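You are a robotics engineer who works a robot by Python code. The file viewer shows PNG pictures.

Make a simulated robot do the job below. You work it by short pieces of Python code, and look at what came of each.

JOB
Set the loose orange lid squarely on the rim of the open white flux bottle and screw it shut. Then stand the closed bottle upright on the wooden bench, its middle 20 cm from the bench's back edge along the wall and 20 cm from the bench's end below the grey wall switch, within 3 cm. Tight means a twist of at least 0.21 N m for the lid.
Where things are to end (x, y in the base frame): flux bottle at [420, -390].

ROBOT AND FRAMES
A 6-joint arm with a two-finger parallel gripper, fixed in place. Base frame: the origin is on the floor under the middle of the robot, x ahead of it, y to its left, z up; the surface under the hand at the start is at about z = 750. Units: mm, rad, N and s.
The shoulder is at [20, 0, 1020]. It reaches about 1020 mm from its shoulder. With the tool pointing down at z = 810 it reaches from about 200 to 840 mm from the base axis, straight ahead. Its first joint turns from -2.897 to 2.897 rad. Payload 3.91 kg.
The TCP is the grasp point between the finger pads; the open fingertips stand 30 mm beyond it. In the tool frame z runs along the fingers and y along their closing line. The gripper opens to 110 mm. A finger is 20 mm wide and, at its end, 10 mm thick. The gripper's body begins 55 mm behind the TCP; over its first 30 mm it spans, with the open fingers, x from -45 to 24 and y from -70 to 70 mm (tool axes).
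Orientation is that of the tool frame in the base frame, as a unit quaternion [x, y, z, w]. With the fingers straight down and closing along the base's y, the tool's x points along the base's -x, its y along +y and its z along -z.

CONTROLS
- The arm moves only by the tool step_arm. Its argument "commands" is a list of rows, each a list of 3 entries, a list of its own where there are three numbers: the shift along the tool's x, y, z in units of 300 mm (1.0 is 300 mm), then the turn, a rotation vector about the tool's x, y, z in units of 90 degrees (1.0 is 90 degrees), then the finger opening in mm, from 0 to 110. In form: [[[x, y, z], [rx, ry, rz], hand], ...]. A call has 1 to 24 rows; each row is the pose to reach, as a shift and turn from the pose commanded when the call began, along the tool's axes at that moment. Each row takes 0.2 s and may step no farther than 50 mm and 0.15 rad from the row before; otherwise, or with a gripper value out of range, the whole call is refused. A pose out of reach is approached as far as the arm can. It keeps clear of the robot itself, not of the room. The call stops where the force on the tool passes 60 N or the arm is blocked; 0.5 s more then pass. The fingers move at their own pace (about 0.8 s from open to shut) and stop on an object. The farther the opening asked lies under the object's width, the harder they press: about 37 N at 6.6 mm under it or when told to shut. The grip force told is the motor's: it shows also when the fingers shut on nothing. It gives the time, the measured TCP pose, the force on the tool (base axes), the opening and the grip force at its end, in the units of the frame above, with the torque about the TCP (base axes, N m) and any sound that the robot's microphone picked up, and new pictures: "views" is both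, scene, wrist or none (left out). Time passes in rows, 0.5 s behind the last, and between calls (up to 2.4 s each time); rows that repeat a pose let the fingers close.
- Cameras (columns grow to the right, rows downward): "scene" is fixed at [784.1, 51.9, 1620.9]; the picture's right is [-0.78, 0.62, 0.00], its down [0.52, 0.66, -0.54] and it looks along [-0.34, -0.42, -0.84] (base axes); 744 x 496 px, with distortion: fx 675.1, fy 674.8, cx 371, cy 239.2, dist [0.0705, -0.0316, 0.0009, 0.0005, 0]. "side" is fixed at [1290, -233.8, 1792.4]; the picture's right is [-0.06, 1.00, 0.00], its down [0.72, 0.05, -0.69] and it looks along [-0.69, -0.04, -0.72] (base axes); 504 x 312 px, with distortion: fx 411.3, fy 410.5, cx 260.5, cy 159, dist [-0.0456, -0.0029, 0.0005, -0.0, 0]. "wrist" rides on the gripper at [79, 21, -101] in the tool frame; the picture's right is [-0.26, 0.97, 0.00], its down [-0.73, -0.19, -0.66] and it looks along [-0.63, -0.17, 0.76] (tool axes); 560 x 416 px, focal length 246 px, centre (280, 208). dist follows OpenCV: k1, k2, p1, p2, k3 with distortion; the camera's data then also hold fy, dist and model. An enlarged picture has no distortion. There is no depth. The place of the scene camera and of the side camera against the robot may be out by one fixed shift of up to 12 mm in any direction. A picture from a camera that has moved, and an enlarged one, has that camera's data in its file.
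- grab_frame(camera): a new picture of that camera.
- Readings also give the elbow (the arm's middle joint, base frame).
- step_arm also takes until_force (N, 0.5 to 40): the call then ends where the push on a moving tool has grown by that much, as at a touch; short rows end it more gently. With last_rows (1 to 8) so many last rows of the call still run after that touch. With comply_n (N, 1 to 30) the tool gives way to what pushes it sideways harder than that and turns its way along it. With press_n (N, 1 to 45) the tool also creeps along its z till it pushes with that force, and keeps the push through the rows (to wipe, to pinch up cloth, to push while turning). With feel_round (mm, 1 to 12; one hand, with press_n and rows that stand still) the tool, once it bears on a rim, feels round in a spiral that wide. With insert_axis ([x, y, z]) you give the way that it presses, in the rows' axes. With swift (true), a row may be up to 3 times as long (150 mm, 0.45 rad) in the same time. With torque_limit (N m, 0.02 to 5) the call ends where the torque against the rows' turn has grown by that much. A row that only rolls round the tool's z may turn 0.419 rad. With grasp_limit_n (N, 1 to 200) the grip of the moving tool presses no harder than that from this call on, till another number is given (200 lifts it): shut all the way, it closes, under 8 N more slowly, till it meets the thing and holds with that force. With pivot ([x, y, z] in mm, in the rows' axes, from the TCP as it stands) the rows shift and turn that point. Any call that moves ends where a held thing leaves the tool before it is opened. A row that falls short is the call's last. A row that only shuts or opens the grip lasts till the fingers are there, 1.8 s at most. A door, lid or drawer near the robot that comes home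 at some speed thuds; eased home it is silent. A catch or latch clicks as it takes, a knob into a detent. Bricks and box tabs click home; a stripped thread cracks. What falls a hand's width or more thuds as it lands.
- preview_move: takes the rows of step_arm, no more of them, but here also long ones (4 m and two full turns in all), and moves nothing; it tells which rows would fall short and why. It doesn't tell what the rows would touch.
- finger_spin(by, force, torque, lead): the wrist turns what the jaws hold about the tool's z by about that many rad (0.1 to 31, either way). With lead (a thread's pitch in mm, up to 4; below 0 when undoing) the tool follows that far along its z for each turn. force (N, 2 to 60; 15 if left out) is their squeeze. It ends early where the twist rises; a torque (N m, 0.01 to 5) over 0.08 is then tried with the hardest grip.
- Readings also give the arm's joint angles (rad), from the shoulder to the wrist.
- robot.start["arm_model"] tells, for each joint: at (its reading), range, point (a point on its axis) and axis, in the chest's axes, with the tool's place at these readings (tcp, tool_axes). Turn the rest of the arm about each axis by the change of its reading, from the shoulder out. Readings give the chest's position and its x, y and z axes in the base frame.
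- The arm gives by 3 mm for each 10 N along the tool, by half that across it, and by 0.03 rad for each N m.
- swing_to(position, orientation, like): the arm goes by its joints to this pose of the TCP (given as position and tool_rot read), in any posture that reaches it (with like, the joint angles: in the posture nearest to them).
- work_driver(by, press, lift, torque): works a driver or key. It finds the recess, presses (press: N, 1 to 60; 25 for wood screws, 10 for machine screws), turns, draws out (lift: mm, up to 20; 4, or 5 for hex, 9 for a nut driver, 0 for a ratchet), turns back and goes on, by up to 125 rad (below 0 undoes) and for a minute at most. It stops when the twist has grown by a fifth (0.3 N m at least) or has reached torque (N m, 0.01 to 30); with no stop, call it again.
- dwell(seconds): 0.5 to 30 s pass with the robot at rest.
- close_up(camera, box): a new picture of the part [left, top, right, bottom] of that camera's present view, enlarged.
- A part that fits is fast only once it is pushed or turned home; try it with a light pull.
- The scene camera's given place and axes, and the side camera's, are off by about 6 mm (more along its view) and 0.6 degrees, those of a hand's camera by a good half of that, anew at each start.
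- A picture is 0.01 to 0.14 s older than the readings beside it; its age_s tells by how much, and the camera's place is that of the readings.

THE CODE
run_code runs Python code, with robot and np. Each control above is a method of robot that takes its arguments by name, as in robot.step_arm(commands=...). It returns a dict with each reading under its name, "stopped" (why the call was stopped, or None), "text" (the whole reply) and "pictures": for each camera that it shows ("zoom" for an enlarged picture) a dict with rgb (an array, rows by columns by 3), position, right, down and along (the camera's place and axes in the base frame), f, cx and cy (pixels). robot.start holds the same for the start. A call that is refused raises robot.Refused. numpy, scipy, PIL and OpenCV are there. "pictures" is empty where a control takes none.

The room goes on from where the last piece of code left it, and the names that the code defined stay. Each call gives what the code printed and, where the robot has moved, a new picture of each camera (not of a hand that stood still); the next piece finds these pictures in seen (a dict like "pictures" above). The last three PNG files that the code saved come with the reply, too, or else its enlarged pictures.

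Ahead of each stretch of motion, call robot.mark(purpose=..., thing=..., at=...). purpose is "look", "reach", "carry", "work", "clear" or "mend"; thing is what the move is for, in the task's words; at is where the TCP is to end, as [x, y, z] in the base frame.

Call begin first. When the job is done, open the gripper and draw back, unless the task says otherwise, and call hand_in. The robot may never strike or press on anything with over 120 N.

Request:
begin()

```text
The code runs in /workdir/runs/start0.
time: 0.0
position: [377.1, -166.9, 1162.1]
tool_rot: [0.0, 1.0, -0.001, 0.0]
ft_force: [-0.3, -0.2, -0.7]
moment: [-0.01, 0.01, 0.0]
grip_width: 109.9
grasp_force: 0.1
joint angles: [0.436, 0.072, 0.0, 1.611, -0.002, 1.457, -0.436]
elbow: [18.8, -0.6, 1438.2]
chest position: [-1.2, -0.1, 1020.6]
chest axes: [[1.0, 0.0, 0.0], [0.0, 1.0, 0.0], [0.0, 0.0, 1.0]]
at 0 s; pictures: scene, wrist, side
```

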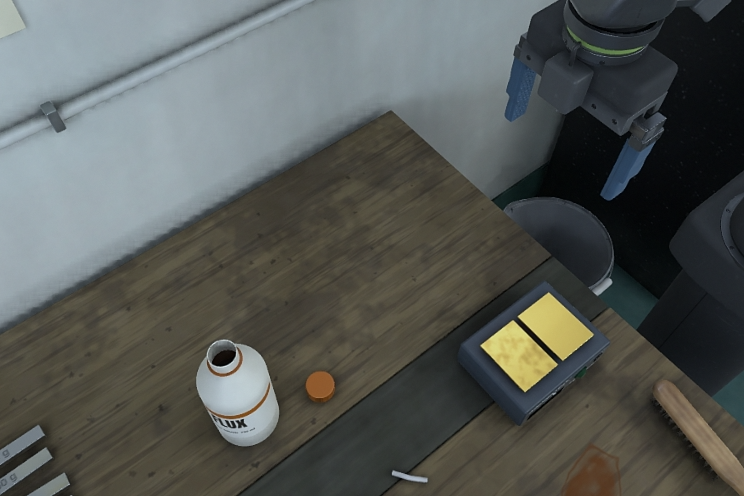

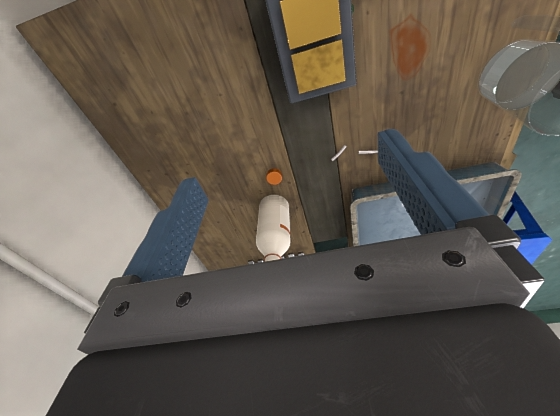

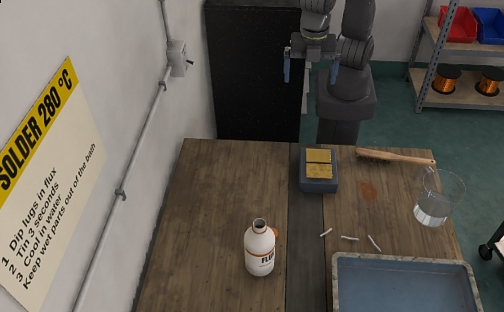

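```python
from PIL import Image
import json
print({k:(v if k!='pictures' else list(v)) for k,v in robot.start.items()})
for c,p in robot.start['pictures'].items():
    print(c,{k:v for k,v in p.items() if k!='rgb'})
z1=robot.close_up(camera='scene',box=[170,320,370,460])['pictures']['zoom']
z2=robot.close_up(camera='side',box=[215,205,315,285])['pictures']['zoom']
z3=robot.close_up(camera='wrist',box=[220,160,340,270])['pictures']['zoom']
for z in (z1,z2,z3): print({k:(v if k!='rgb' else v.shape) for k,v in z.items()})
```

```text
{'stopped': None, 'text': 'time: 0.0\nposition: [377.1, -166.9, 1162.1]\ntool_rot: [0.0, 1.0, -0.001, 0.0]\nft_force: [-0.3, -0.2, -0.7]\nmoment: [-0.01, 0.01, 0.0]\ngrip_width: 109.9\ngrasp_force: 0.1\njoint angles: [0.436, 0.072, 0.0, 1.611, -0.002, 1.457, -0.436]\nelbow: [18.8, -0.6, 1438.2]\nchest position: [-1.2, -0.1, 1020.6]\nchest axes: [[1.0, 0.0, 0.0], [0.0, 1.0, 0.0], [0.0, 0.0, 1.0]]', 'time': 0.0, 'position': [377.1, -166.9, 1162.1], 'tool_rot': [0.0, 1.0, -0.001, 0.0], 'ft_force': [-0.3, -0.2, -0.7], 'moment': [-0.01, 0.01, 0.0], 'grip_width': 109.9, 'grasp_force': 0.1, 'joint angles': [0.436, 0.072, 0.0, 1.611, -0.002, 1.457, -0.436], 'elbow': [18.8, -0.6, 1438.2], 'chest position': [-1.2, -0.1, 1020.6], 'chest axes': [[1.0, 0.0, 0.0], [0.0, 1.0, 0.0], [0.0, 0.0, 1.0]], 'pictures': ['scene', 'wrist', 'side'], 'arm_model': {'at': [0.43563, 0.07086, 0.0, 1.61111, -0.00105, 1.45735, -0.43581], 'range': [[-2.86234, 2.86234], [-1.46608, 2.05949], [0.0, 0.0], [0.03491, 2.6529], [-2.86234, 2.86234], [-2.00713, 2.00713], [-3.00197, 3.00197]], 'point': [[20.0, 0.0, -170.0], [20.0, 0.0, 0.0], [28.1, -3.8, 125.7], [19.9, 0.1, 421.1], [132.2, -52.2, 377.0], [377.2, -166.3, 346.8], [377.3, -166.4, 276.8]], 'axis': [[0.0, 0.0, -1.0], [0.422,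 0.9066, 0.0], [0.0, 0.0, 0.0], [0.422, 0.9066, 0.0], [0.901, -0.4193, -0.1111], [0.4219, 0.9067, -0.001], [0.0015, -0.0018, -1.0]], 'slides': [False, False, False, False, False, False, False], 'tcp': [377.5, -166.6, 141.8], 'tool_axes': [[-1.0, -0.0003, -0.0015], [-0.0003, 1.0, -0.0018], [0.0015, -0.0018, -1.0]]}}
scene {'position': array([ 784.1,   51.9, 1620.9]), 'right': array([-0.7806,  0.625 ,  0.    ]), 'down': array([ 0.5245,  0.6551, -0.5438]), 'along': array([-0.3399, -0.4245, -0.8392]), 'f': 675.1, 'cx': 371.0, 'cy': 239.2, 'fy': 674.8, 'dist': array([ 0.0705, -0.0316,  0.0009,  0.0005,  0.    ]), 'model': 'radial', 'age_s': 0.107}
wrist {'position': array([ 300.5, -145.3, 1261.2]), 'right': array([ 0.2574,  0.9663, -0.0026]), 'down': array([ 0.7293, -0.1925,  0.6566]), 'along': array([ 0.634 , -0.1709, -0.7543]), 'f': 245.8, 'cx': 280.0, 'cy': 208.0, 'age_s': 0.023}
side {'position': array([1290. , -233.8, 1792.4]), 'right': array([-0.0627,  0.998 ,  0.    ]), 'down': array([ 0.7224,  0.0454, -0.69  ]), 'along': array([-0.6886, -0.0433, -0.7238]), 'f': 411.3, 'cx': 260.5, 'cy': 159.0, 'fy': 410.5, 'dist': array([-0.0456, -0.0029,  0.0005, -0.    ,  0.    ]), 'model': 'radial', 'age_s': 0.051}
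{'position': array([ 784.1,   51.9, 1620.9]), 'right': array([-0.7806,  0.625 ,  0.    ]), 'down': array([ 0.5245,  0.6551, -0.5438]), 'along': array([-0.3399, -0.4245, -0.8392]), 'f': 2431.3, 'cx': 733.2, 'cy': -289.2, 'age_s': 0.107, 'rgb': (500, 744, 3)}
{'position': array([1290. , -233.8, 1792.4]), 'right': array([-0.0627,  0.998 ,  0.    ]), 'down': array([ 0.7224,  0.0454, -0.69  ]), 'along': array([-0.6886, -0.0433, -0.7238]), 'f': 1593.0, 'cx': 234.4, 'cy': -178.7, 'age_s': 0.051, 'rgb': (313, 504, 3)}
{'position': array([ 300.5, -145.3, 1261.2]), 'right': array([ 0.2574,  0.9663, -0.0026]), 'down': array([ 0.7293, -0.1925,  0.6566]), 'along': array([ 0.634 , -0.1709, -0.7543]), 'f': 929.7, 'cx': 280.0, 'cy': 181.5, 'age_s': 0.023, 'rgb': (416, 560, 3)}
at 0 s; pictures: 002_zoom.png, 003_zoom.png, 004_zoom.png
```

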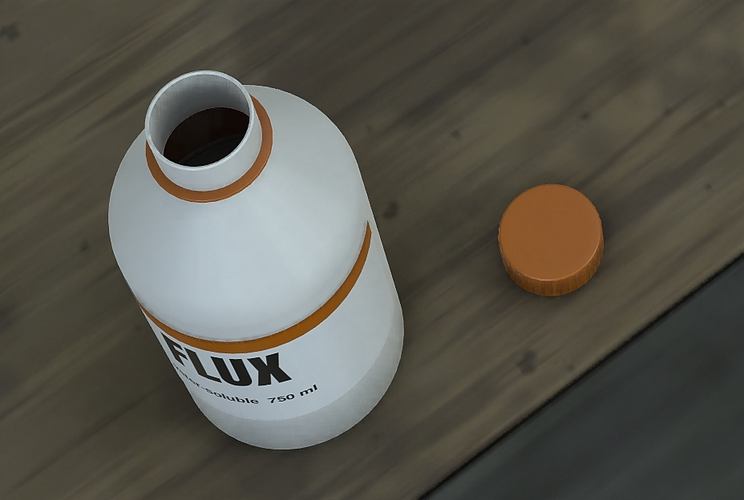

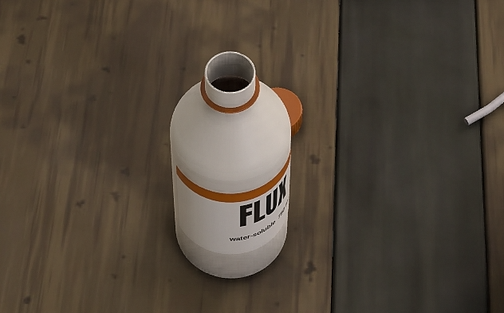

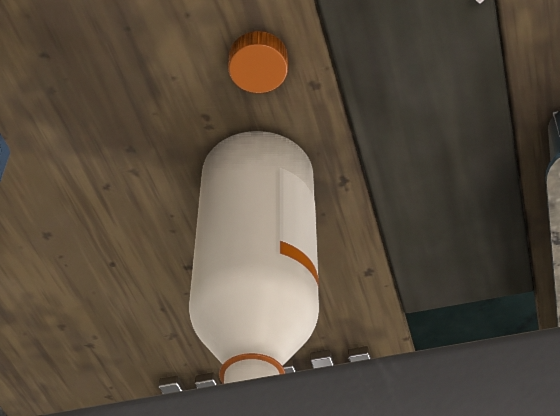

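```python
import cv2
from scipy.spatial.transform import Rotation as Rot
from scipy.optimize import least_squares
np.set_printoptions(precision=3,suppress=True,linewidth=150)
def ray(p,u,v):
    fx=p['f'];fy=p.get('fy',fx)
    if 'dist' in p:
        K=np.array([[fx,0,p['cx']],[0,fy,p['cy']],[0,0,1]])
        x,y=cv2.undistortPoints(np.array([[[u,v]]],float),K,np.array(p['dist']))[0,0]
    else: x=(u-p['cx'])/fx;y=(v-p['cy'])/fy
    d=x*np.array(p['right'])+y*np.array(p['down'])+np.array(p['along'])
    return np.array(p['position'],float),d/np.linalg.norm(d)
def onz(p,u,v,z):
    o,d=ray(p,u,v);return o+d*(z-o[2])/d[2]
def tri(rs):
    A=np.zeros((3,3));b=np.zeros(3)
    for o,d in rs:
        M=np.eye(3)-np.outer(d,d);A+=M;b+=M@o
    X=np.linalg.solve(A,b)
    return X,[round(float(np.linalg.norm(np.cross(X-o,d))),2) for o,d in rs]
def proj(p,X):
    X=np.atleast_2d(X)-np.array(p['position'])
    x=X@np.array(p['right']);y=X@np.array(p['down']);z=X@np.array(p['along'])
    x=x/z;y=y/z
    if 'dist' in p:
        k1,k2,p1,p2,k3=p['dist'];r=x*x+y*y;s=1+k1*r+k2*r*r+k3*r**3
        x,y=x*s+2*p1*x*y+p2*(r+2*x*x),y*s+p1*(r+2*y*y)+2*p2*x*y
    return np.stack([p['f']*x+p['cx'],p.get('fy',p['f'])*y+p['cy']],1)
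print('rim',tri([ray(z1,198.5,120.5),ray(z2,230,72.5)]))
print('lid',tri([ray(z1,550.5,232),ray(z3,258.5,68)]))
S=robot.start['pictures']
print('corner',tri([ray(S['scene'],391,110),ray(S['side'],184,138),ray(S['wrist'],17,24)]))
for c,uv in (('scene',(391,110)),('side',(184,138)),('wrist',(17,24))): print(c,onz(S[c],*uv,750))
a1=robot.close_up(camera='scene',box=[180,325,280,392])['pictures']['zoom']
a2=robot.close_up(camera='scene',box=[275,355,365,415])['pictures']['zoom']
a3=robot.close_up(camera='side',box=[225,210,295,253])['pictures']['zoom']
```

```text
rim (array([ 725.521, -268.758,  968.85 ]), [4.63, 4.63])
lid (array([ 630.379, -249.337,  750.636]), [0.17, 0.17])
corner (array([ 226.986, -578.373,  755.585]), [10.24, 8.75, 3.05])
scene [ 235.514 -577.265  750.   ]
side [ 208.95 -584.45  750.  ]
wrist [ 223.453 -581.522  750.   ]
at 0 s; pictures: 005_zoom.png, 006_zoom.png, 007_zoom.png
```

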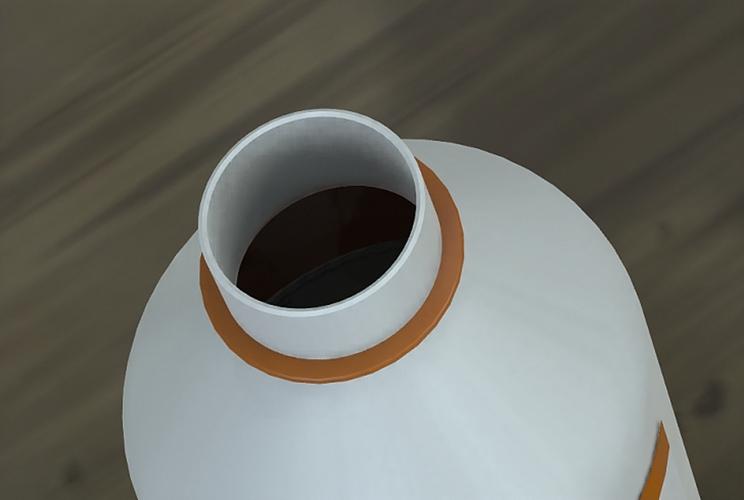

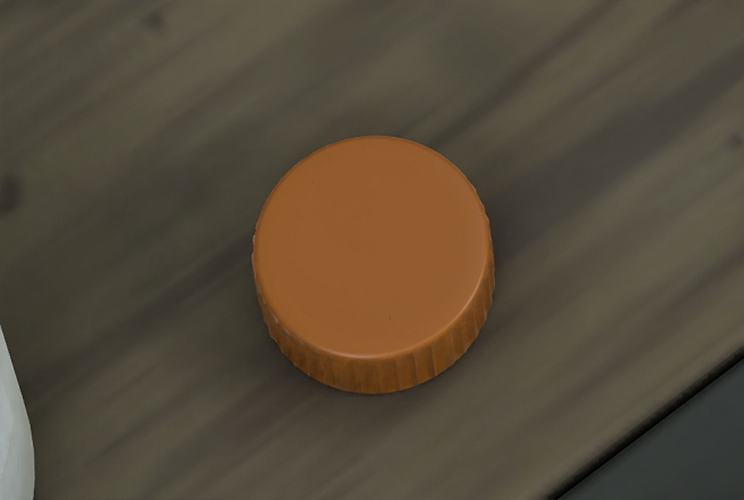

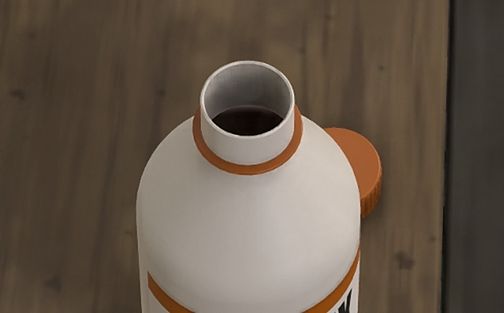

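```python
b1=robot.close_up(camera='scene',box=[440,270,680,430])['pictures']['zoom']
b2=robot.close_up(camera='side',box=[270,138,370,200])['pictures']['zoom']
b3=robot.close_up(camera='wrist',box=[240,0,390,112])['pictures']['zoom']
```

```text
at 0 s; pictures: 008_zoom.png, 009_zoom.png, 010_zoom.png
```

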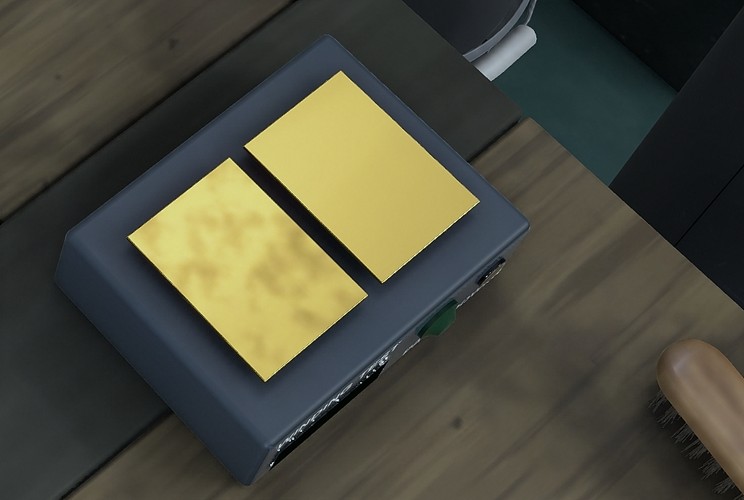

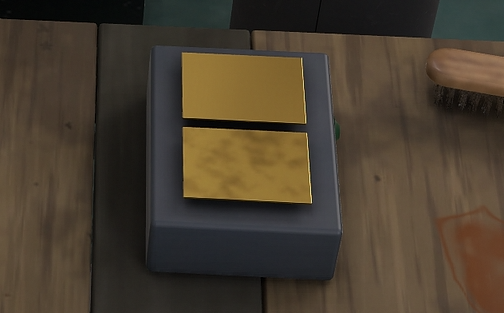

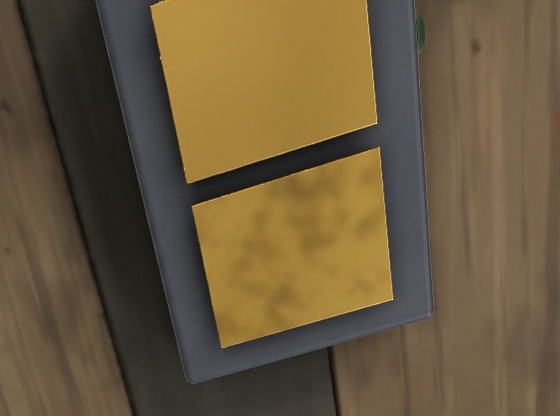

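```python
c1=robot.close_up(camera='scene',box=[460,40,715,210])['pictures']['zoom']
c2=robot.close_up(camera='side',box=[265,35,360,94])['pictures']['zoom']
c3=robot.close_up(camera='wrist',box=[150,90,450,313])['pictures']['zoom']
```

```text
at 0 s; pictures: 011_zoom.png, 012_zoom.png, 013_zoom.png
```

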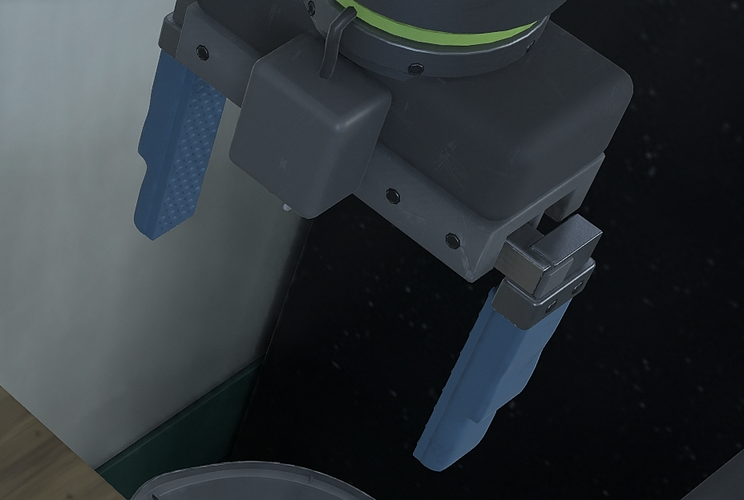

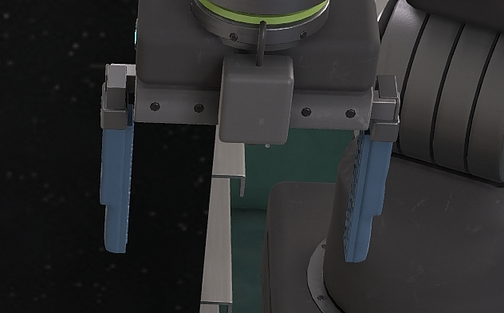

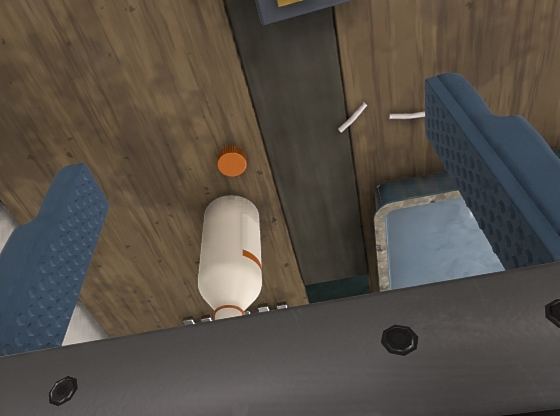

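```python
d1=robot.close_up(camera='scene',box=[330,80,450,160])['pictures']['zoom']
d2=robot.close_up(camera='side',box=[150,115,234,167])['pictures']['zoom']
d3=robot.close_up(camera='wrist',box=[0,0,94,70])['pictures']['zoom']
```

```text
at 0 s; pictures: 014_zoom.png, 015_zoom.png, 016_zoom.png
```

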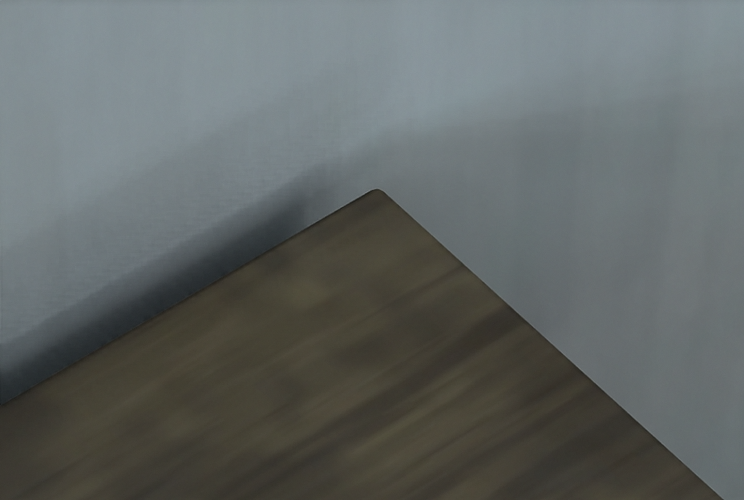

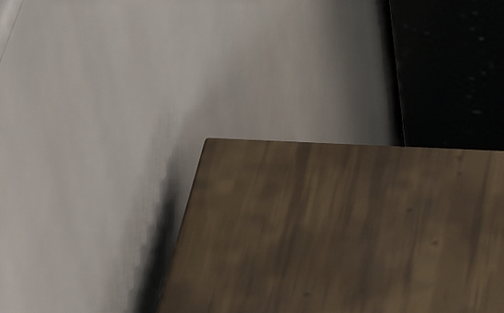

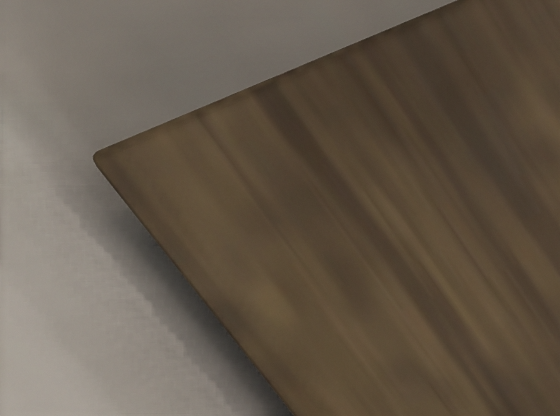

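```python
e1=robot.close_up(camera='scene',box=[350,416,470,496])['pictures']['zoom']
e2=robot.close_up(camera='side',box=[305,210,389,262])['pictures']['zoom']
e3=robot.close_up(camera='wrist',box=[300,120,394,190])['pictures']['zoom']
```

```text
at 0 s; pictures: 017_zoom.png, 018_zoom.png, 019_zoom.png
```

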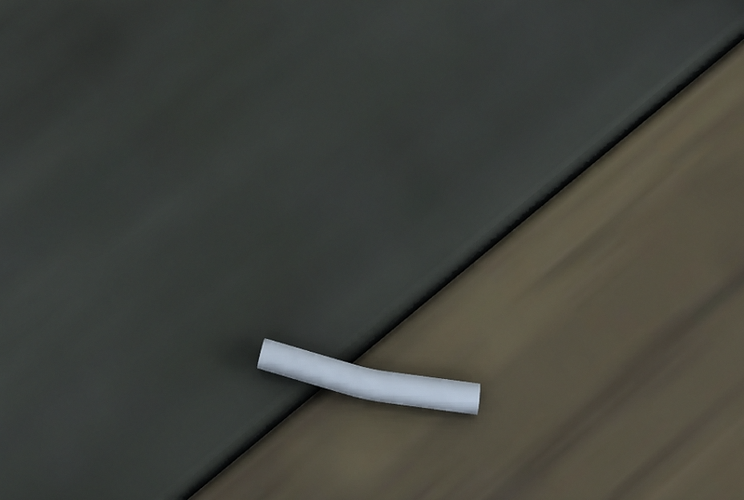

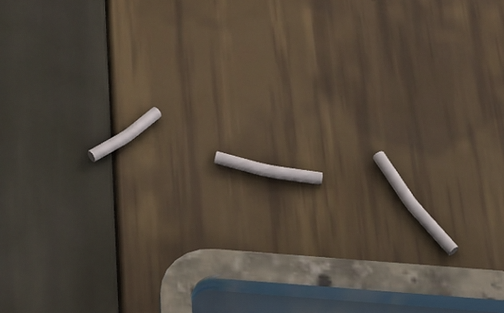

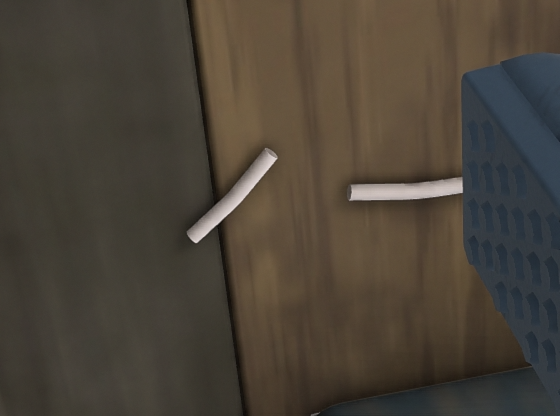

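```python
def pose(r): return np.array(r['position'],float),Rot.from_quat(r['tool_rot']).as_matrix()
P0,R0=pose(robot.start)
def corr(p,e):
    M=np.stack([p['right'],p['down'],p['along']],1)
    M2=M@Rot.from_rotvec(e[3:6]).as_matrix()
    q=dict(p);q['position']=np.array(p['position'])+M@e[:3];q['right'],q['down'],q['along']=M2.T
    return q
obs={ 
'corner':[('scene',d1,377,186.5),('side',d2,205.5,138),('wrist',d3,90,154)],
'g1':[('scene',b1,341,71),('side',b2,182,53)],
'g2':[('scene',b1,480,202),('side',b2,302,58)],
'g3':[('scene',b1,244,147),('side',b2,182.5,118),('wrist',b3,187.5,183)],
'g4':[('scene',b1,383,283),('side',b2,306.5,123.5),('wrist',b3,377,124)],
'g5':[('scene',b1,230,158),('side',b2,182.5,127),('wrist',b3,192,206)],
'g6':[('scene',b1,368,295),('side',b2,307,132.5),('wrist',b3,380,147)],
'g7':[('scene',b1,127,238),('side',b2,183,197.5),('wrist',b3,221,348)],
'g8':[('scene',b1,265,381.5),('side',b2,312,203.5),('wrist',b3,393.5,299)],
'w1':[('scene',e1,261,354),('side',e2,92,156),('wrist',e3,192,238)],
'w2':[('scene',e1,479,399),('side',e2,158,112),('wrist',e3,271.5,153)],
'rim':[('scene',a1,312,213),('side',a3,247.5,100)],
'lid':[('scene',a2,372,248),('wrist',z3,258.5,68)],
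}
# tool-fixed bolts: (cam,pic,u,v,sx,sy,which)
bolts=[('side',c2,155,106,-1,-1,0),('side',c2,199,108,-1,-1,1),('side',c2,307,111.5,-1,1,1),('side',c2,350.5,113.5,-1,1,0),
('scene',c1,202.5,52,-1,-1,0),('scene',c1,393,196,-1,1,1),('scene',c1,453,241,-1,1,0),
('wrist',S['wrist'],121.5,308.5,1,-1,0),('wrist',c3,63,390.5,1,-1,1),('wrist',c3,399.5,339.5,1,1,1),('wrist',S['wrist'],454,258,1,1,0)]
bolts=[b+(P0,R0) for b in bolts]
cams=['scene','side','wrist']
def BA(extra=None):
    names=list(obs)
    X0=np.concatenate([tri([ray(p,u,v) for c,p,u,v in obs[n]])[0] for n in names])
    def f(x):
        E={c:x[6*i:6*i+6] for i,c in enumerate(cams)};B=x[18:22];X=dict(zip(names,x[22:].reshape(-1,3)))
        r=[]
        for n in names:
            for c,p,u,v in obs[n]:
                s=max(1.0,p['f']*0.0004) if p['f']>700 else 0.5
                r+=list((proj(corr(p,E[c]),X[n])[0]-[u,v])/s)
        for c,p,u,v,sx,sy,w,P,R in bolts:
            r+=list((proj(corr(p,E[c]),P+R@[sx*B[0],sy*B[1+w],B[3]])[0]-[u,v])/2.0)
        nobs=len(r)
        r+=list((X['corner']-[220,-590,750])/[5,5,3])
        r+=[(X['w1'][2]-X['corner'][2]-3)/1,(X['w2'][2]-X['corner'][2]-3)/1]
        gz=np.array([X['g%d'%i][2] for i in range(1,9)]);r+=list((gz-gz.mean())/1.0)
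        for c in cams:
            k=0.6 if c=='wrist' else 1
            r+=list(E[c][:3]/(np.array([3,3,4]) if c=='wrist' else np.array([8,8,10])))+list(E[c][3:]/(0.008*k))
        if extra: r+=list(extra(X))
        return np.array(r)
    s=least_squares(f,np.concatenate([np.zeros(18),[22,45,25,-65],X0]),x_scale='jac')
    x=s.x;cov=np.linalg.inv(s.jac.T@s.jac);sd=np.sqrt(np.diag(cov))
    E={c:x[6*i:6*i+6] for i,c in enumerate(cams)};X=dict(zip(names,x[22:].reshape(-1,3)))
    print('rms',np.sqrt(np.mean(s.fun**2)),'max',np.abs(s.fun).max(),'B',x[18:22])
    for c in cams: print(c,E[c][:3],np.degrees(E[c][3:]))
    for n,d in zip(names,sd[22:].reshape(-1,3)): print(n,X[n],d)
    return E,X
E,X=BA()
```

```text
rms 0.3526899525458398 max 1.4124503902645156 B [ 23.351  46.134  25.301 -65.516]
scene [ 2.538 -1.612  6.064] [ 0.647  0.111 -0.422]
side [-0.413  4.511  3.29 ] [-0.122 -0.363  0.01 ]
wrist [-3.424 -0.313 -3.403] [-0.096 -0.143  0.215]
corner [ 220.029 -591.404  749.747] [2.089 2.507 2.566]
g1 [ 305.595 -150.574  807.683] [1.596 1.074 2.675]
g2 [305.852 -70.809 807.899] [1.672 1.176 2.688]
g3 [ 365.236 -150.749  807.515] [1.298 0.991 2.562]
g4 [365.425 -71.096 808.02 ] [1.336 1.11  2.581]
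g5 [ 373.797 -150.779  807.804] [1.296 0.994 2.557]
g6 [373.738 -71.024 807.946] [1.335 1.114 2.577]
g7 [ 433.587 -151.004  807.409] [1.332 1.032 2.536]
g8 [433.455 -70.993 807.696] [1.371 1.147 2.552]
w1 [ 614.537 -107.826  753.104] [1.937 1.392 2.625]
w2 [585.97  -74.024 752.811] [1.858 1.403 2.622]
rim [ 715.392 -279.437  947.995] [2.048 1.404 2.553]
lid [ 620.212 -251.292  765.036] [1.934 1.455 2.78 ]
at 0 s; pictures: none, as the robot has not moved
```

```python
def circ(c,r,n=90):
    t=np.linspace(0,2*np.pi,n);return np.array(c)+np.stack([r*np.cos(t),r*np.sin(t),0*t],1)
def overlay(p,cs,fn,sc=2):
    im=cv2.resize(np.ascontiguousarray(p['rgb']),None,fx=sc,fy=sc,interpolation=cv2.INTER_CUBIC)
    cols=[(0,255,0),(255,0,0),(0,255,255),(255,255,0),(255,0,255),(0,128,255)]
    for i,c in enumerate(cs):
        for u,v in (proj(p,c)+0.5)*sc-0.5:
            if abs(u)<5000 and abs(v)<5000: cv2.circle(im,(int(round(u)),int(round(v))),1,cols[i%6],-1)
    Image.fromarray(im).save(fn)
rim=X['rim'];lid=X['lid']
A1=corr(a1,E['scene']);A2=corr(a2,E['scene']);Z1=corr(z1,E['scene'])
for uv in [(198,225),(426,200),(325,109),(300,317)]: print('rim r',np.linalg.norm(onz(A1,*uv,rim[2])-rim))
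for uv in [(253,258),(491,235),(378,136),(365,358)]: print('lid r',np.linalg.norm(onz(A2,*uv,lid[2])-lid))
overlay(A1,[circ(rim,16.8),circ(rim-[0,0,14],16.8),circ(rim-[0,0,14],20)],'o1.png')
overlay(A2,[circ(lid,18.8),circ(lid-[0,0,15],19.2)],'o2.png')
overlay(Z1,[circ([rim[0],rim[1],755],40),circ([rim[0],rim[1],890],40)],'o3.png')
```

```text
rim r 16.08952122831244
rim r 16.17320529264464
rim r 16.190533069270572
rim r 15.856322739290432
lid r 19.049619311127543
lid r 19.00034197149089
lid r 19.11828133555104
lid r 18.150852486563114
at 0 s; pictures: o1.png, o2.png, o3.png
```

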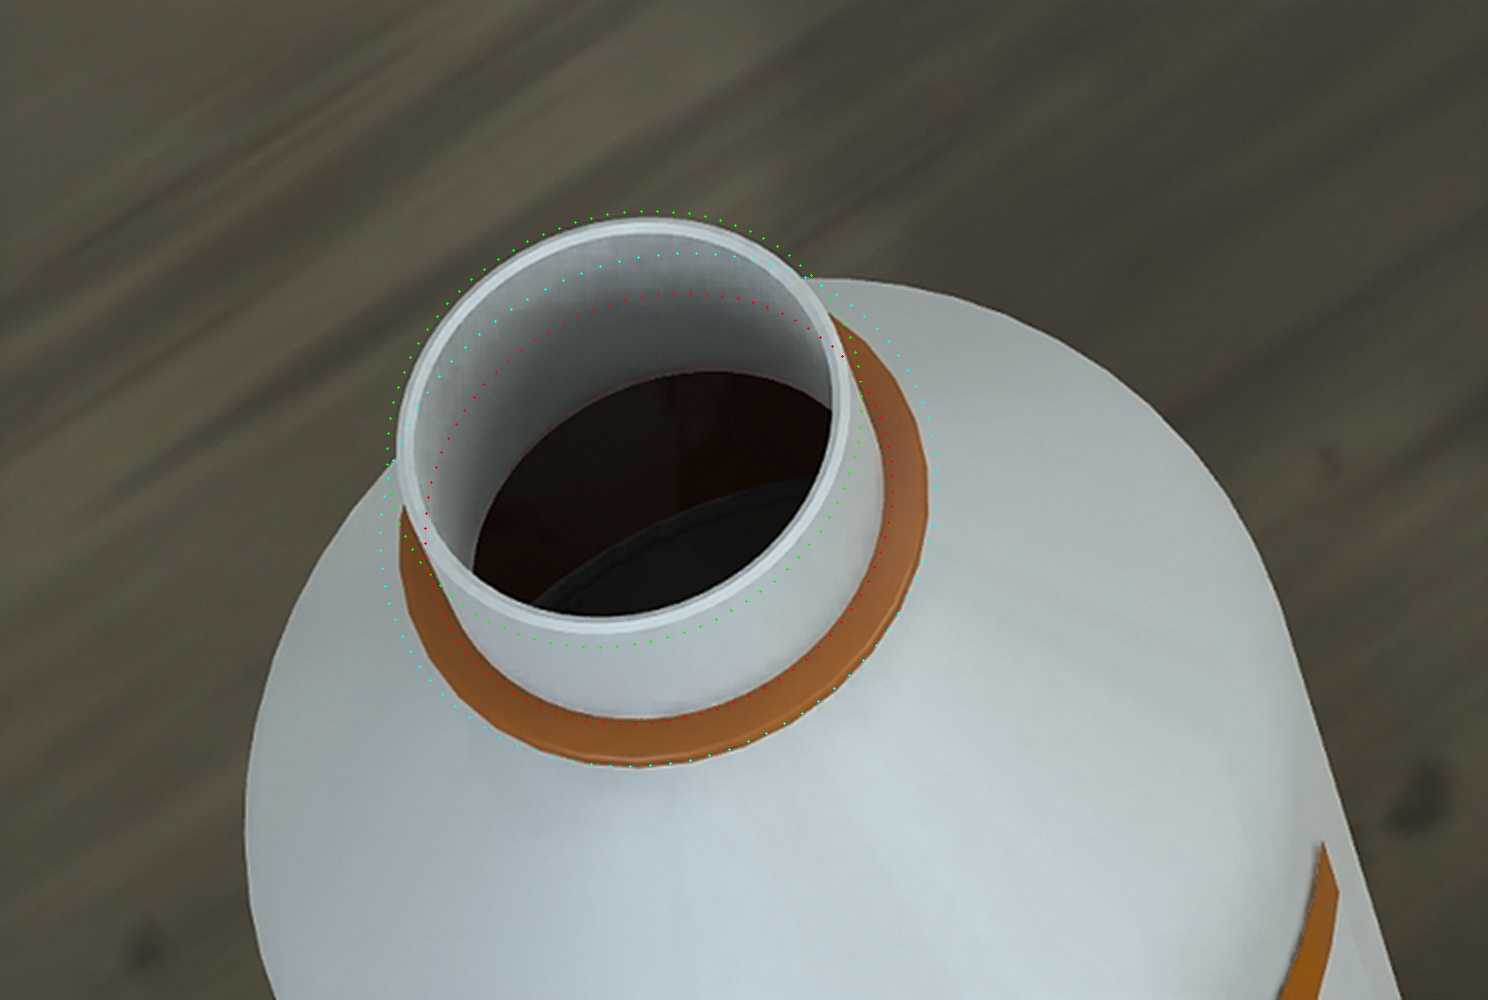

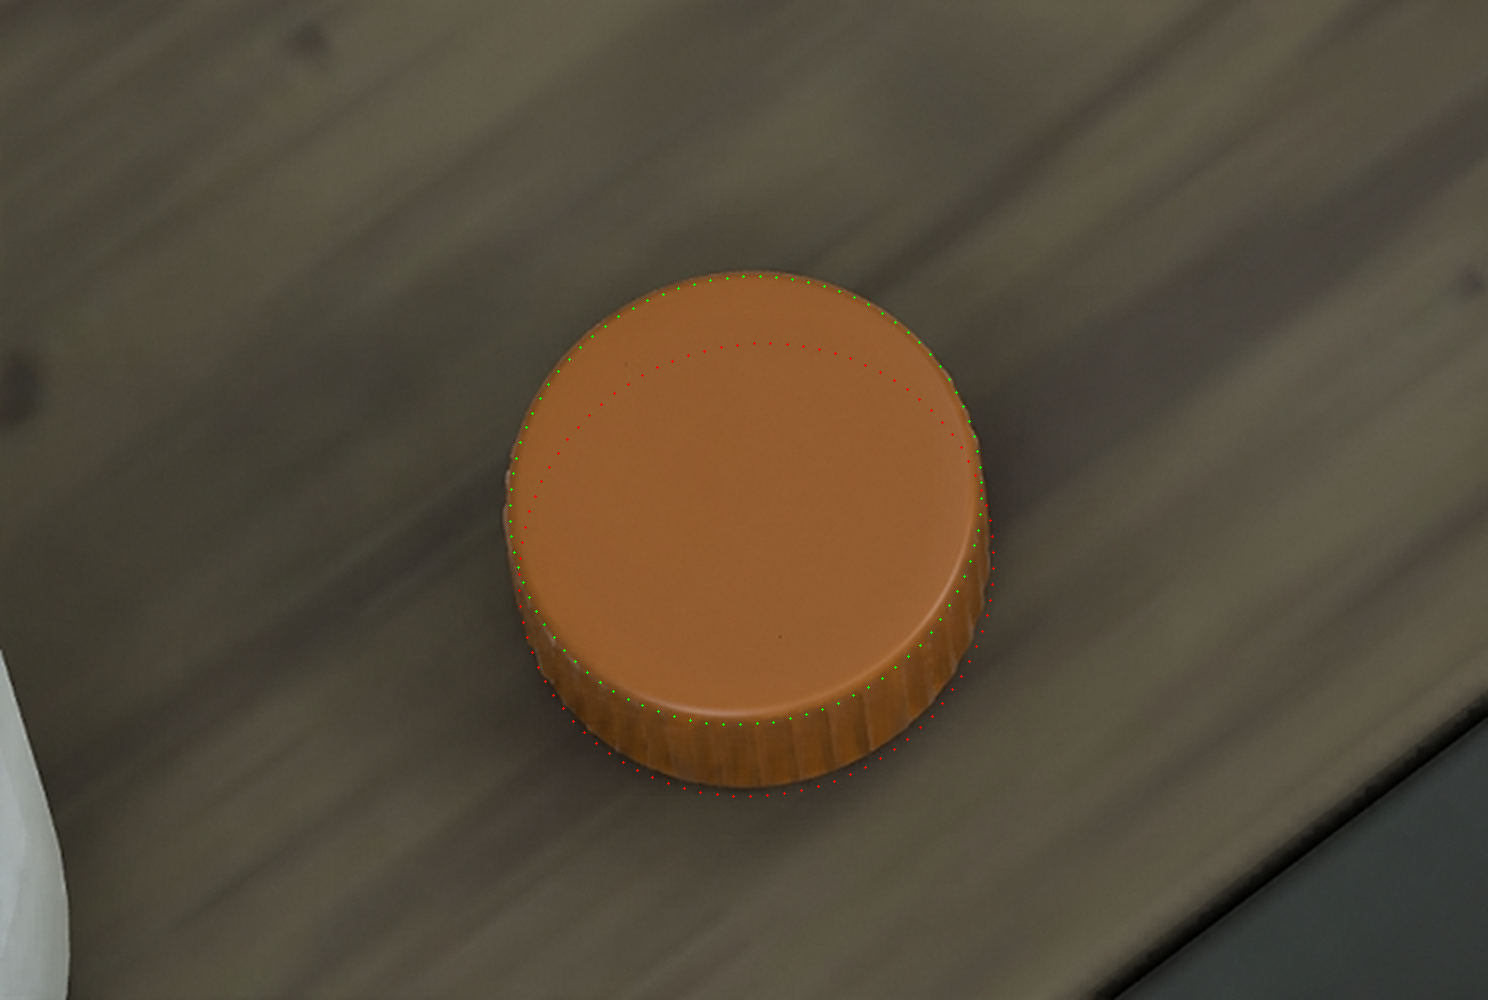

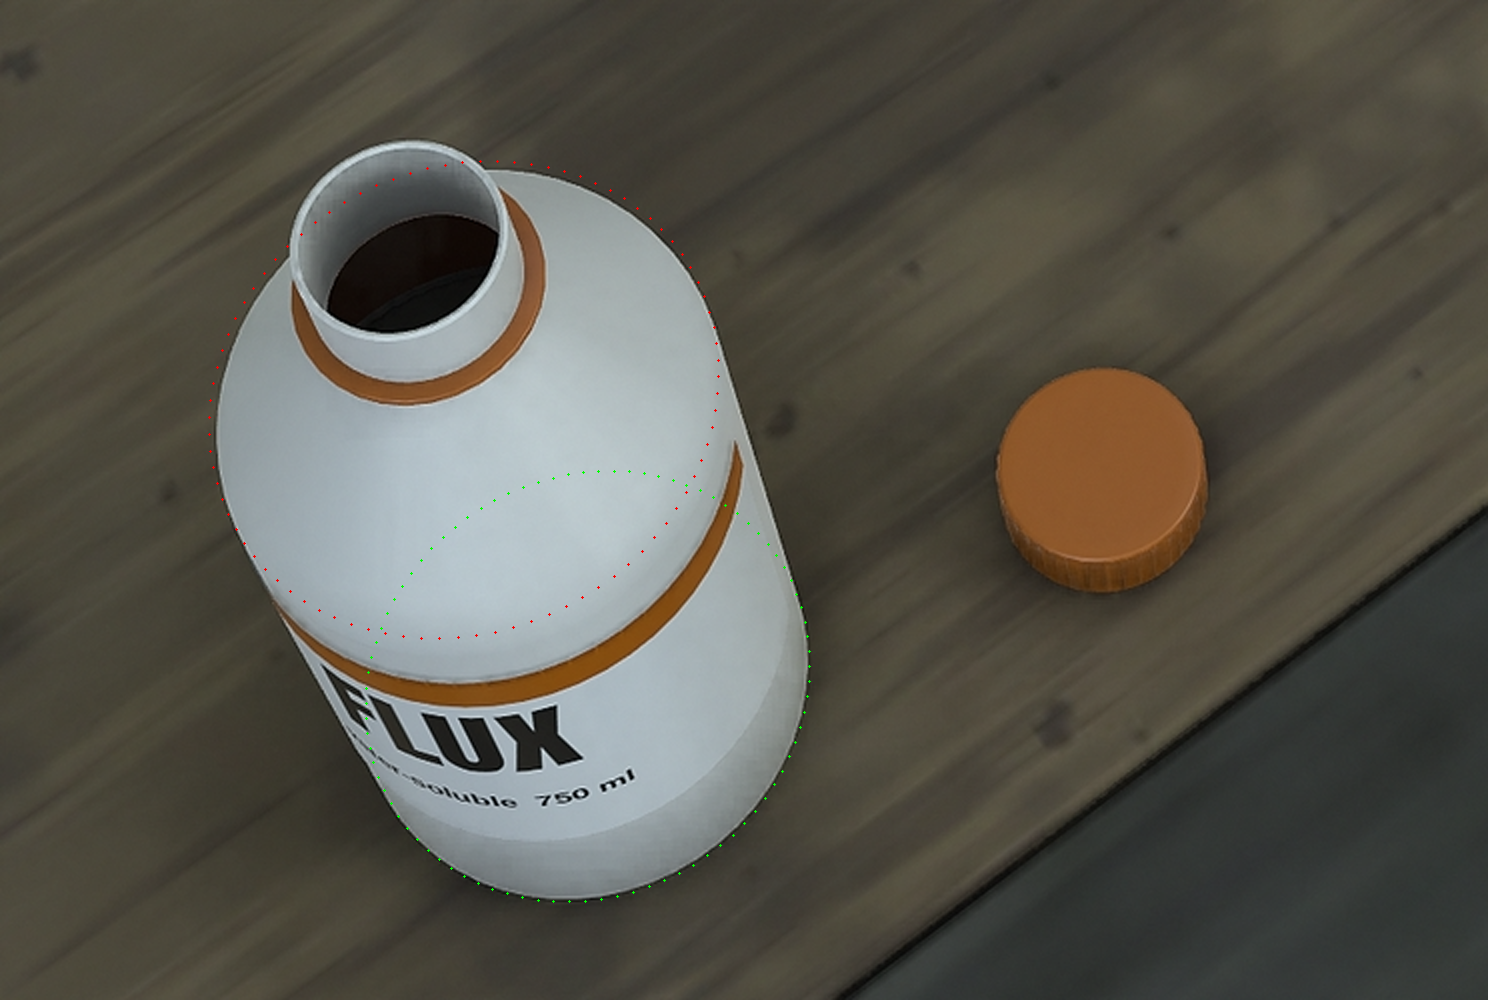

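```python
C1=corr(c1,E['scene']);C2=corr(c2,E['side'])
for a,b in [((256,64),(222,62)),((338,128),(291,66)),((230,158),(220,139)),((308,218),(287,142)),((330,50),(262,35))]:
    x,e=tri([ray(C1,*a),ray(C2,*b)]);print(R0.T@(x-P0),e)
RD=np.diag([-1.,1,-1])
def Rcw(a): return RD@Rot.from_rotvec([0,0,a]).as_matrix()   # a: clockwise seen from above
cmdP,cmdR=P0.copy(),R0.copy()
def rows_for(poses,P=None,R=None):
    P=cmdP if P is None else P;R=cmdR if R is None else R
    out=[];prev=np.zeros(3)
    for p,r,g in poses:
        rv=Rot.from_matrix(R.T@r).as_rotvec();n=np.linalg.norm(rv)
        if n>1e-6:
            c=[rv/n*(n+2*np.pi*k) for k in (-1,0,1)];rv=min(c,key=lambda v:np.linalg.norm(v-prev))
        prev=rv
        out.append([(R.T@(np.array(p)-P)/300).tolist(),(rv/(np.pi/2)).tolist(),float(g)])
    return out
def go(poses,**k):
    global cmdP,cmdR,last
    last=robot.step_arm(commands=rows_for(poses),**k)
    if last['stopped'] or 'press_n' in k or 'comply_n' in k: cmdP,cmdR=pose(last)
    else: cmdP,cmdR=np.array(poses[-1][0],float),poses[-1][1]
    print(last['text']);return last
def bez(pts,n):
    pts=np.array(pts,float);t=np.linspace(0,1,400)
    from math import comb
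    m=len(pts)-1
    C=sum(comb(m,i)*((1-t)**(m-i)*t**i)[:,None]*pts[i] for i in range(m+1))
    L=np.r_[0,np.cumsum(np.linalg.norm(np.diff(C,axis=0),axis=1))]
    u=np.arange(1,n+1)/n;s=3*u**2-2*u**3
    return np.stack([np.interp(s*L[-1],L,C[:,i]) for i in range(3)],1),s
yaw=np.arctan2(-(rim[1]-lid[1]),rim[0]-lid[0]);print(yaw)
pre=np.array([lid[0]-3,lid[1]+1,825])
pts,s=bez([P0,[540,-225,1060],[pre[0]-8,pre[1]+2,940],pre],15)
path=[(p,Rcw(yaw*min(1,k*1.4)),110-50*min(1,k*1.4)) for p,k in zip(pts,s)]
print(pts,np.linalg.norm(np.diff(pts,axis=0),axis=1).max())
print(robot.preview_move(commands=rows_for(path))['text'])
```

```text
[-42.655 -15.915 -98.057] [3.63, 3.63]
[-45.956  14.931 -99.811] [3.06, 3.06]
[-42.837 -15.062 -60.874] [0.56, 0.56]
[-45.474  15.559 -63.006] [0.18, 0.18]
[ -37.343    0.82  -110.272] [2.66, 2.66]
0.28751142968876375
[[ 381.633 -168.516 1159.239]
 [ 394.297 -173.028 1151.026]
 [ 413.585 -179.888 1137.849]
 [ 437.872 -188.504 1119.95 ]
 [ 465.431 -198.246 1097.525]
 [ 494.458 -208.461 1070.819]
 [ 523.111 -218.486 1040.245]
 [ 549.601 -227.685 1006.519]
 [ 572.362 -235.513  970.796]
 [ 590.293 -241.6    934.734]
 [ 602.997 -245.834  900.427]
 [ 610.891 -248.394  870.179]
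 [ 615.039 -249.679  846.229]
 [ 616.776 -250.178  830.58 ]
 [ 617.212 -250.292  825.   ]] 43.860613238933304
every row is in reach
at 0 s; pictures: scene, wrist, side
```

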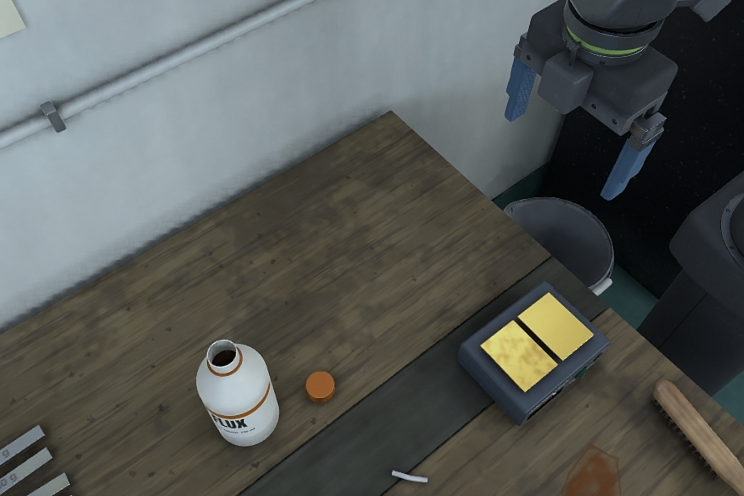

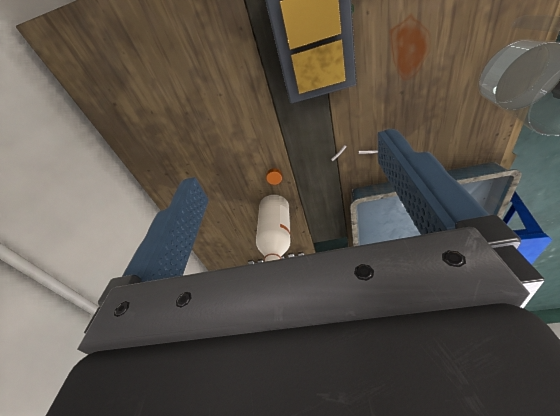

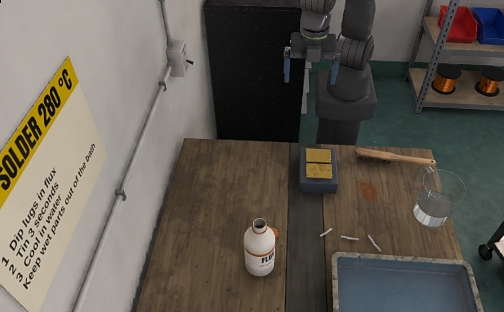

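```python
robot.mark(purpose='reach',thing='orange lid',at=[float(lid[0]),float(lid[1]),783])
r1=go(path)
f1=robot.close_up(camera='scene',box=[200,210,440,420])['pictures']['zoom']
f2=robot.close_up(camera='side',box=[225,170,335,250])['pictures']['zoom']
f3=robot.close_up(camera='wrist',box=[200,70,360,190])['pictures']['zoom']
```

```text
time: 3.5
position: [618.6, -249.6, 825.5]
tool_rot: [0.144, 0.99, 0.001, 0.002]
ft_force: [0.3, 0.1, -0.3]
moment: [0.02, -0.01, -0.01]
grip_width: 59.9
grasp_force: 0.1
joint angles: [0.398, 0.981, 0.0, 1.183, 0.005, 0.974, -0.112]
elbow: [326.0, -129.0, 1280.4]
joints allow a turn about the tool's z of: [2.967, -2.793]
chest position: [-1.2, -0.1, 1020.6]
chest axes: [[1.0, 0.0, 0.0], [0.0, 1.0, 0.0], [0.0, 0.0, 1.0]]
at 4 s; pictures: scene, wrist, side, 023_zoom.png, 024_zoom.png, 025_zoom.png
```

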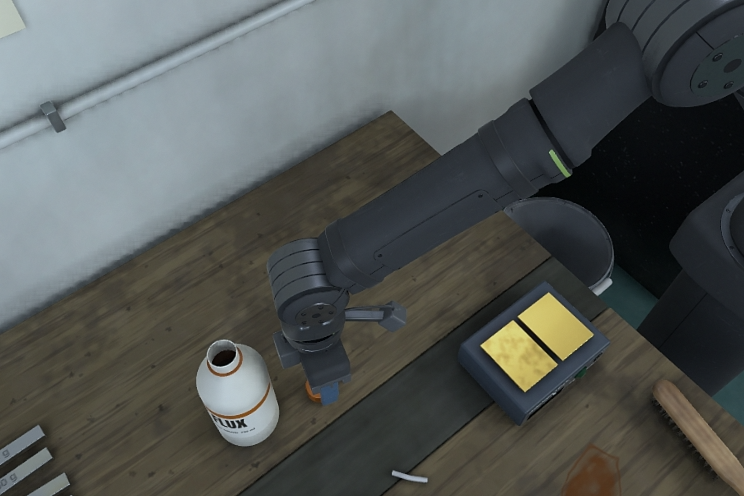

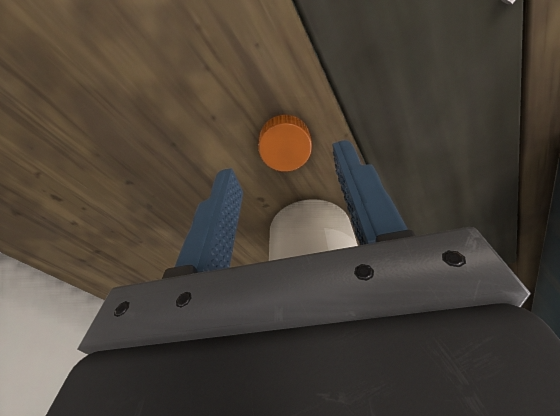

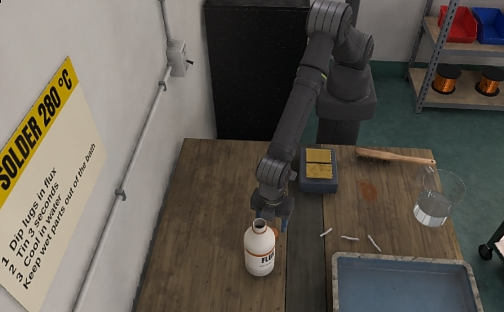

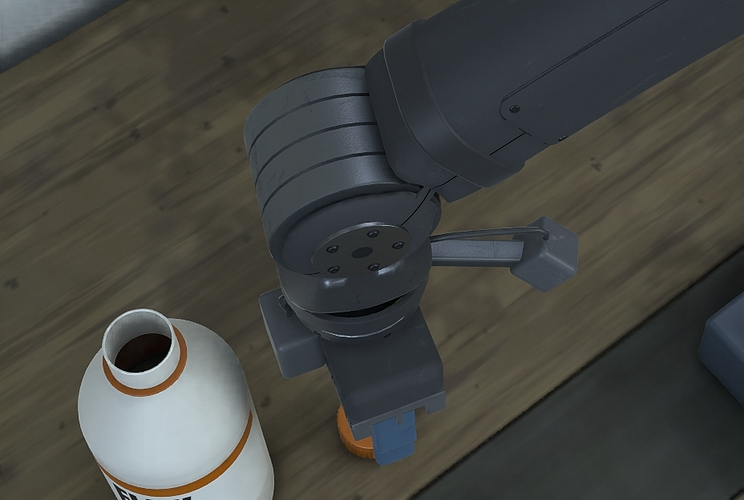

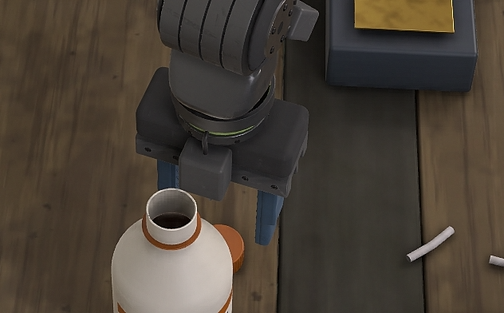

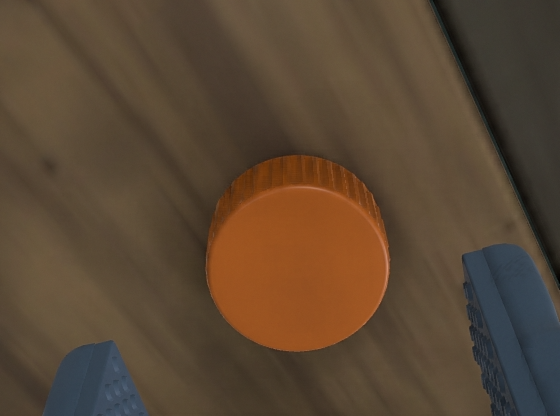

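```python
P1,R1=pose(r1)
W1=seen['wrist']
obs['lid'].append(('wrist',f3,298,268.5))
bolts+=[b+(P1,R1) for b in [('side',f2,147.5,149,-1,-1,0),('side',f2,244,179,-1,1,1),('side',f2,275,188.5,-1,1,0)]]
E,X=BA()
f4=robot.close_up(camera='wrist',box=[170,100,410,280])['pictures']['zoom']
def fingers(P,R,w):
    o=[]
    for s in (-1,1):
        for x in (-10,10): o+=[[x,s*w/2,z] for z in np.arange(-40,30.1,2)]
        o+=[[x,s*w/2,30] for x in np.arange(-10,10.1,2)]
        o+=[[10,s*(w/2+y),30] for y in np.arange(0,10.1,2)]
    return P+np.array(o)@R.T
lid=X['lid'];rim=X['rim']
overlay(corr(f4,E['wrist']),[circ(lid,18.8),circ(lid-[0,0,14.5],19),fingers(P1,R1,59.9),circ([rim[0],rim[1],755],40)],'o1.png',2.5)
```

```text
rms 0.3777532343888407 max 1.4423505637827563 B [ 23.424  46.108  25.234 -65.768]
scene [ 2.066 -1.166  6.667] [ 0.661  0.212 -0.605]
side [0.883 6.456 4.768] [-0.007 -0.383 -0.142]
wrist [-3.59   0.009 -3.618] [ 0.066 -0.043  0.18 ]
corner [ 219.544 -590.691  749.802] [1.636 1.703 2.274]
g1 [ 304.423 -150.061  808.239] [1.328 0.879 2.465]
g2 [304.463 -70.354 808.481] [1.342 0.909 2.477]
g3 [ 364.107 -150.094  808.054] [0.937 0.698 2.341]
g4 [364.156 -70.502 808.667] [0.943 0.761 2.343]
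g5 [ 372.664 -150.108  808.33 ] [0.918 0.687 2.339]
g6 [372.463 -70.416 808.578] [0.926 0.75  2.341]
g7 [ 432.418 -150.222  807.839] [0.8   0.618 2.332]
g8 [432.144 -70.28  808.229] [0.819 0.678 2.334]
w1 [ 613.009 -106.667  753.172] [0.758 0.559 2.322]
w2 [584.404 -72.945 752.979] [0.774 0.596 2.322]
rim [ 714.663 -278.137  947.694] [0.872 0.708 2.451]
lid [ 618.9   -250.208  764.491] [0.653 0.477 2.441]
at 4 s; pictures: o1.png
```

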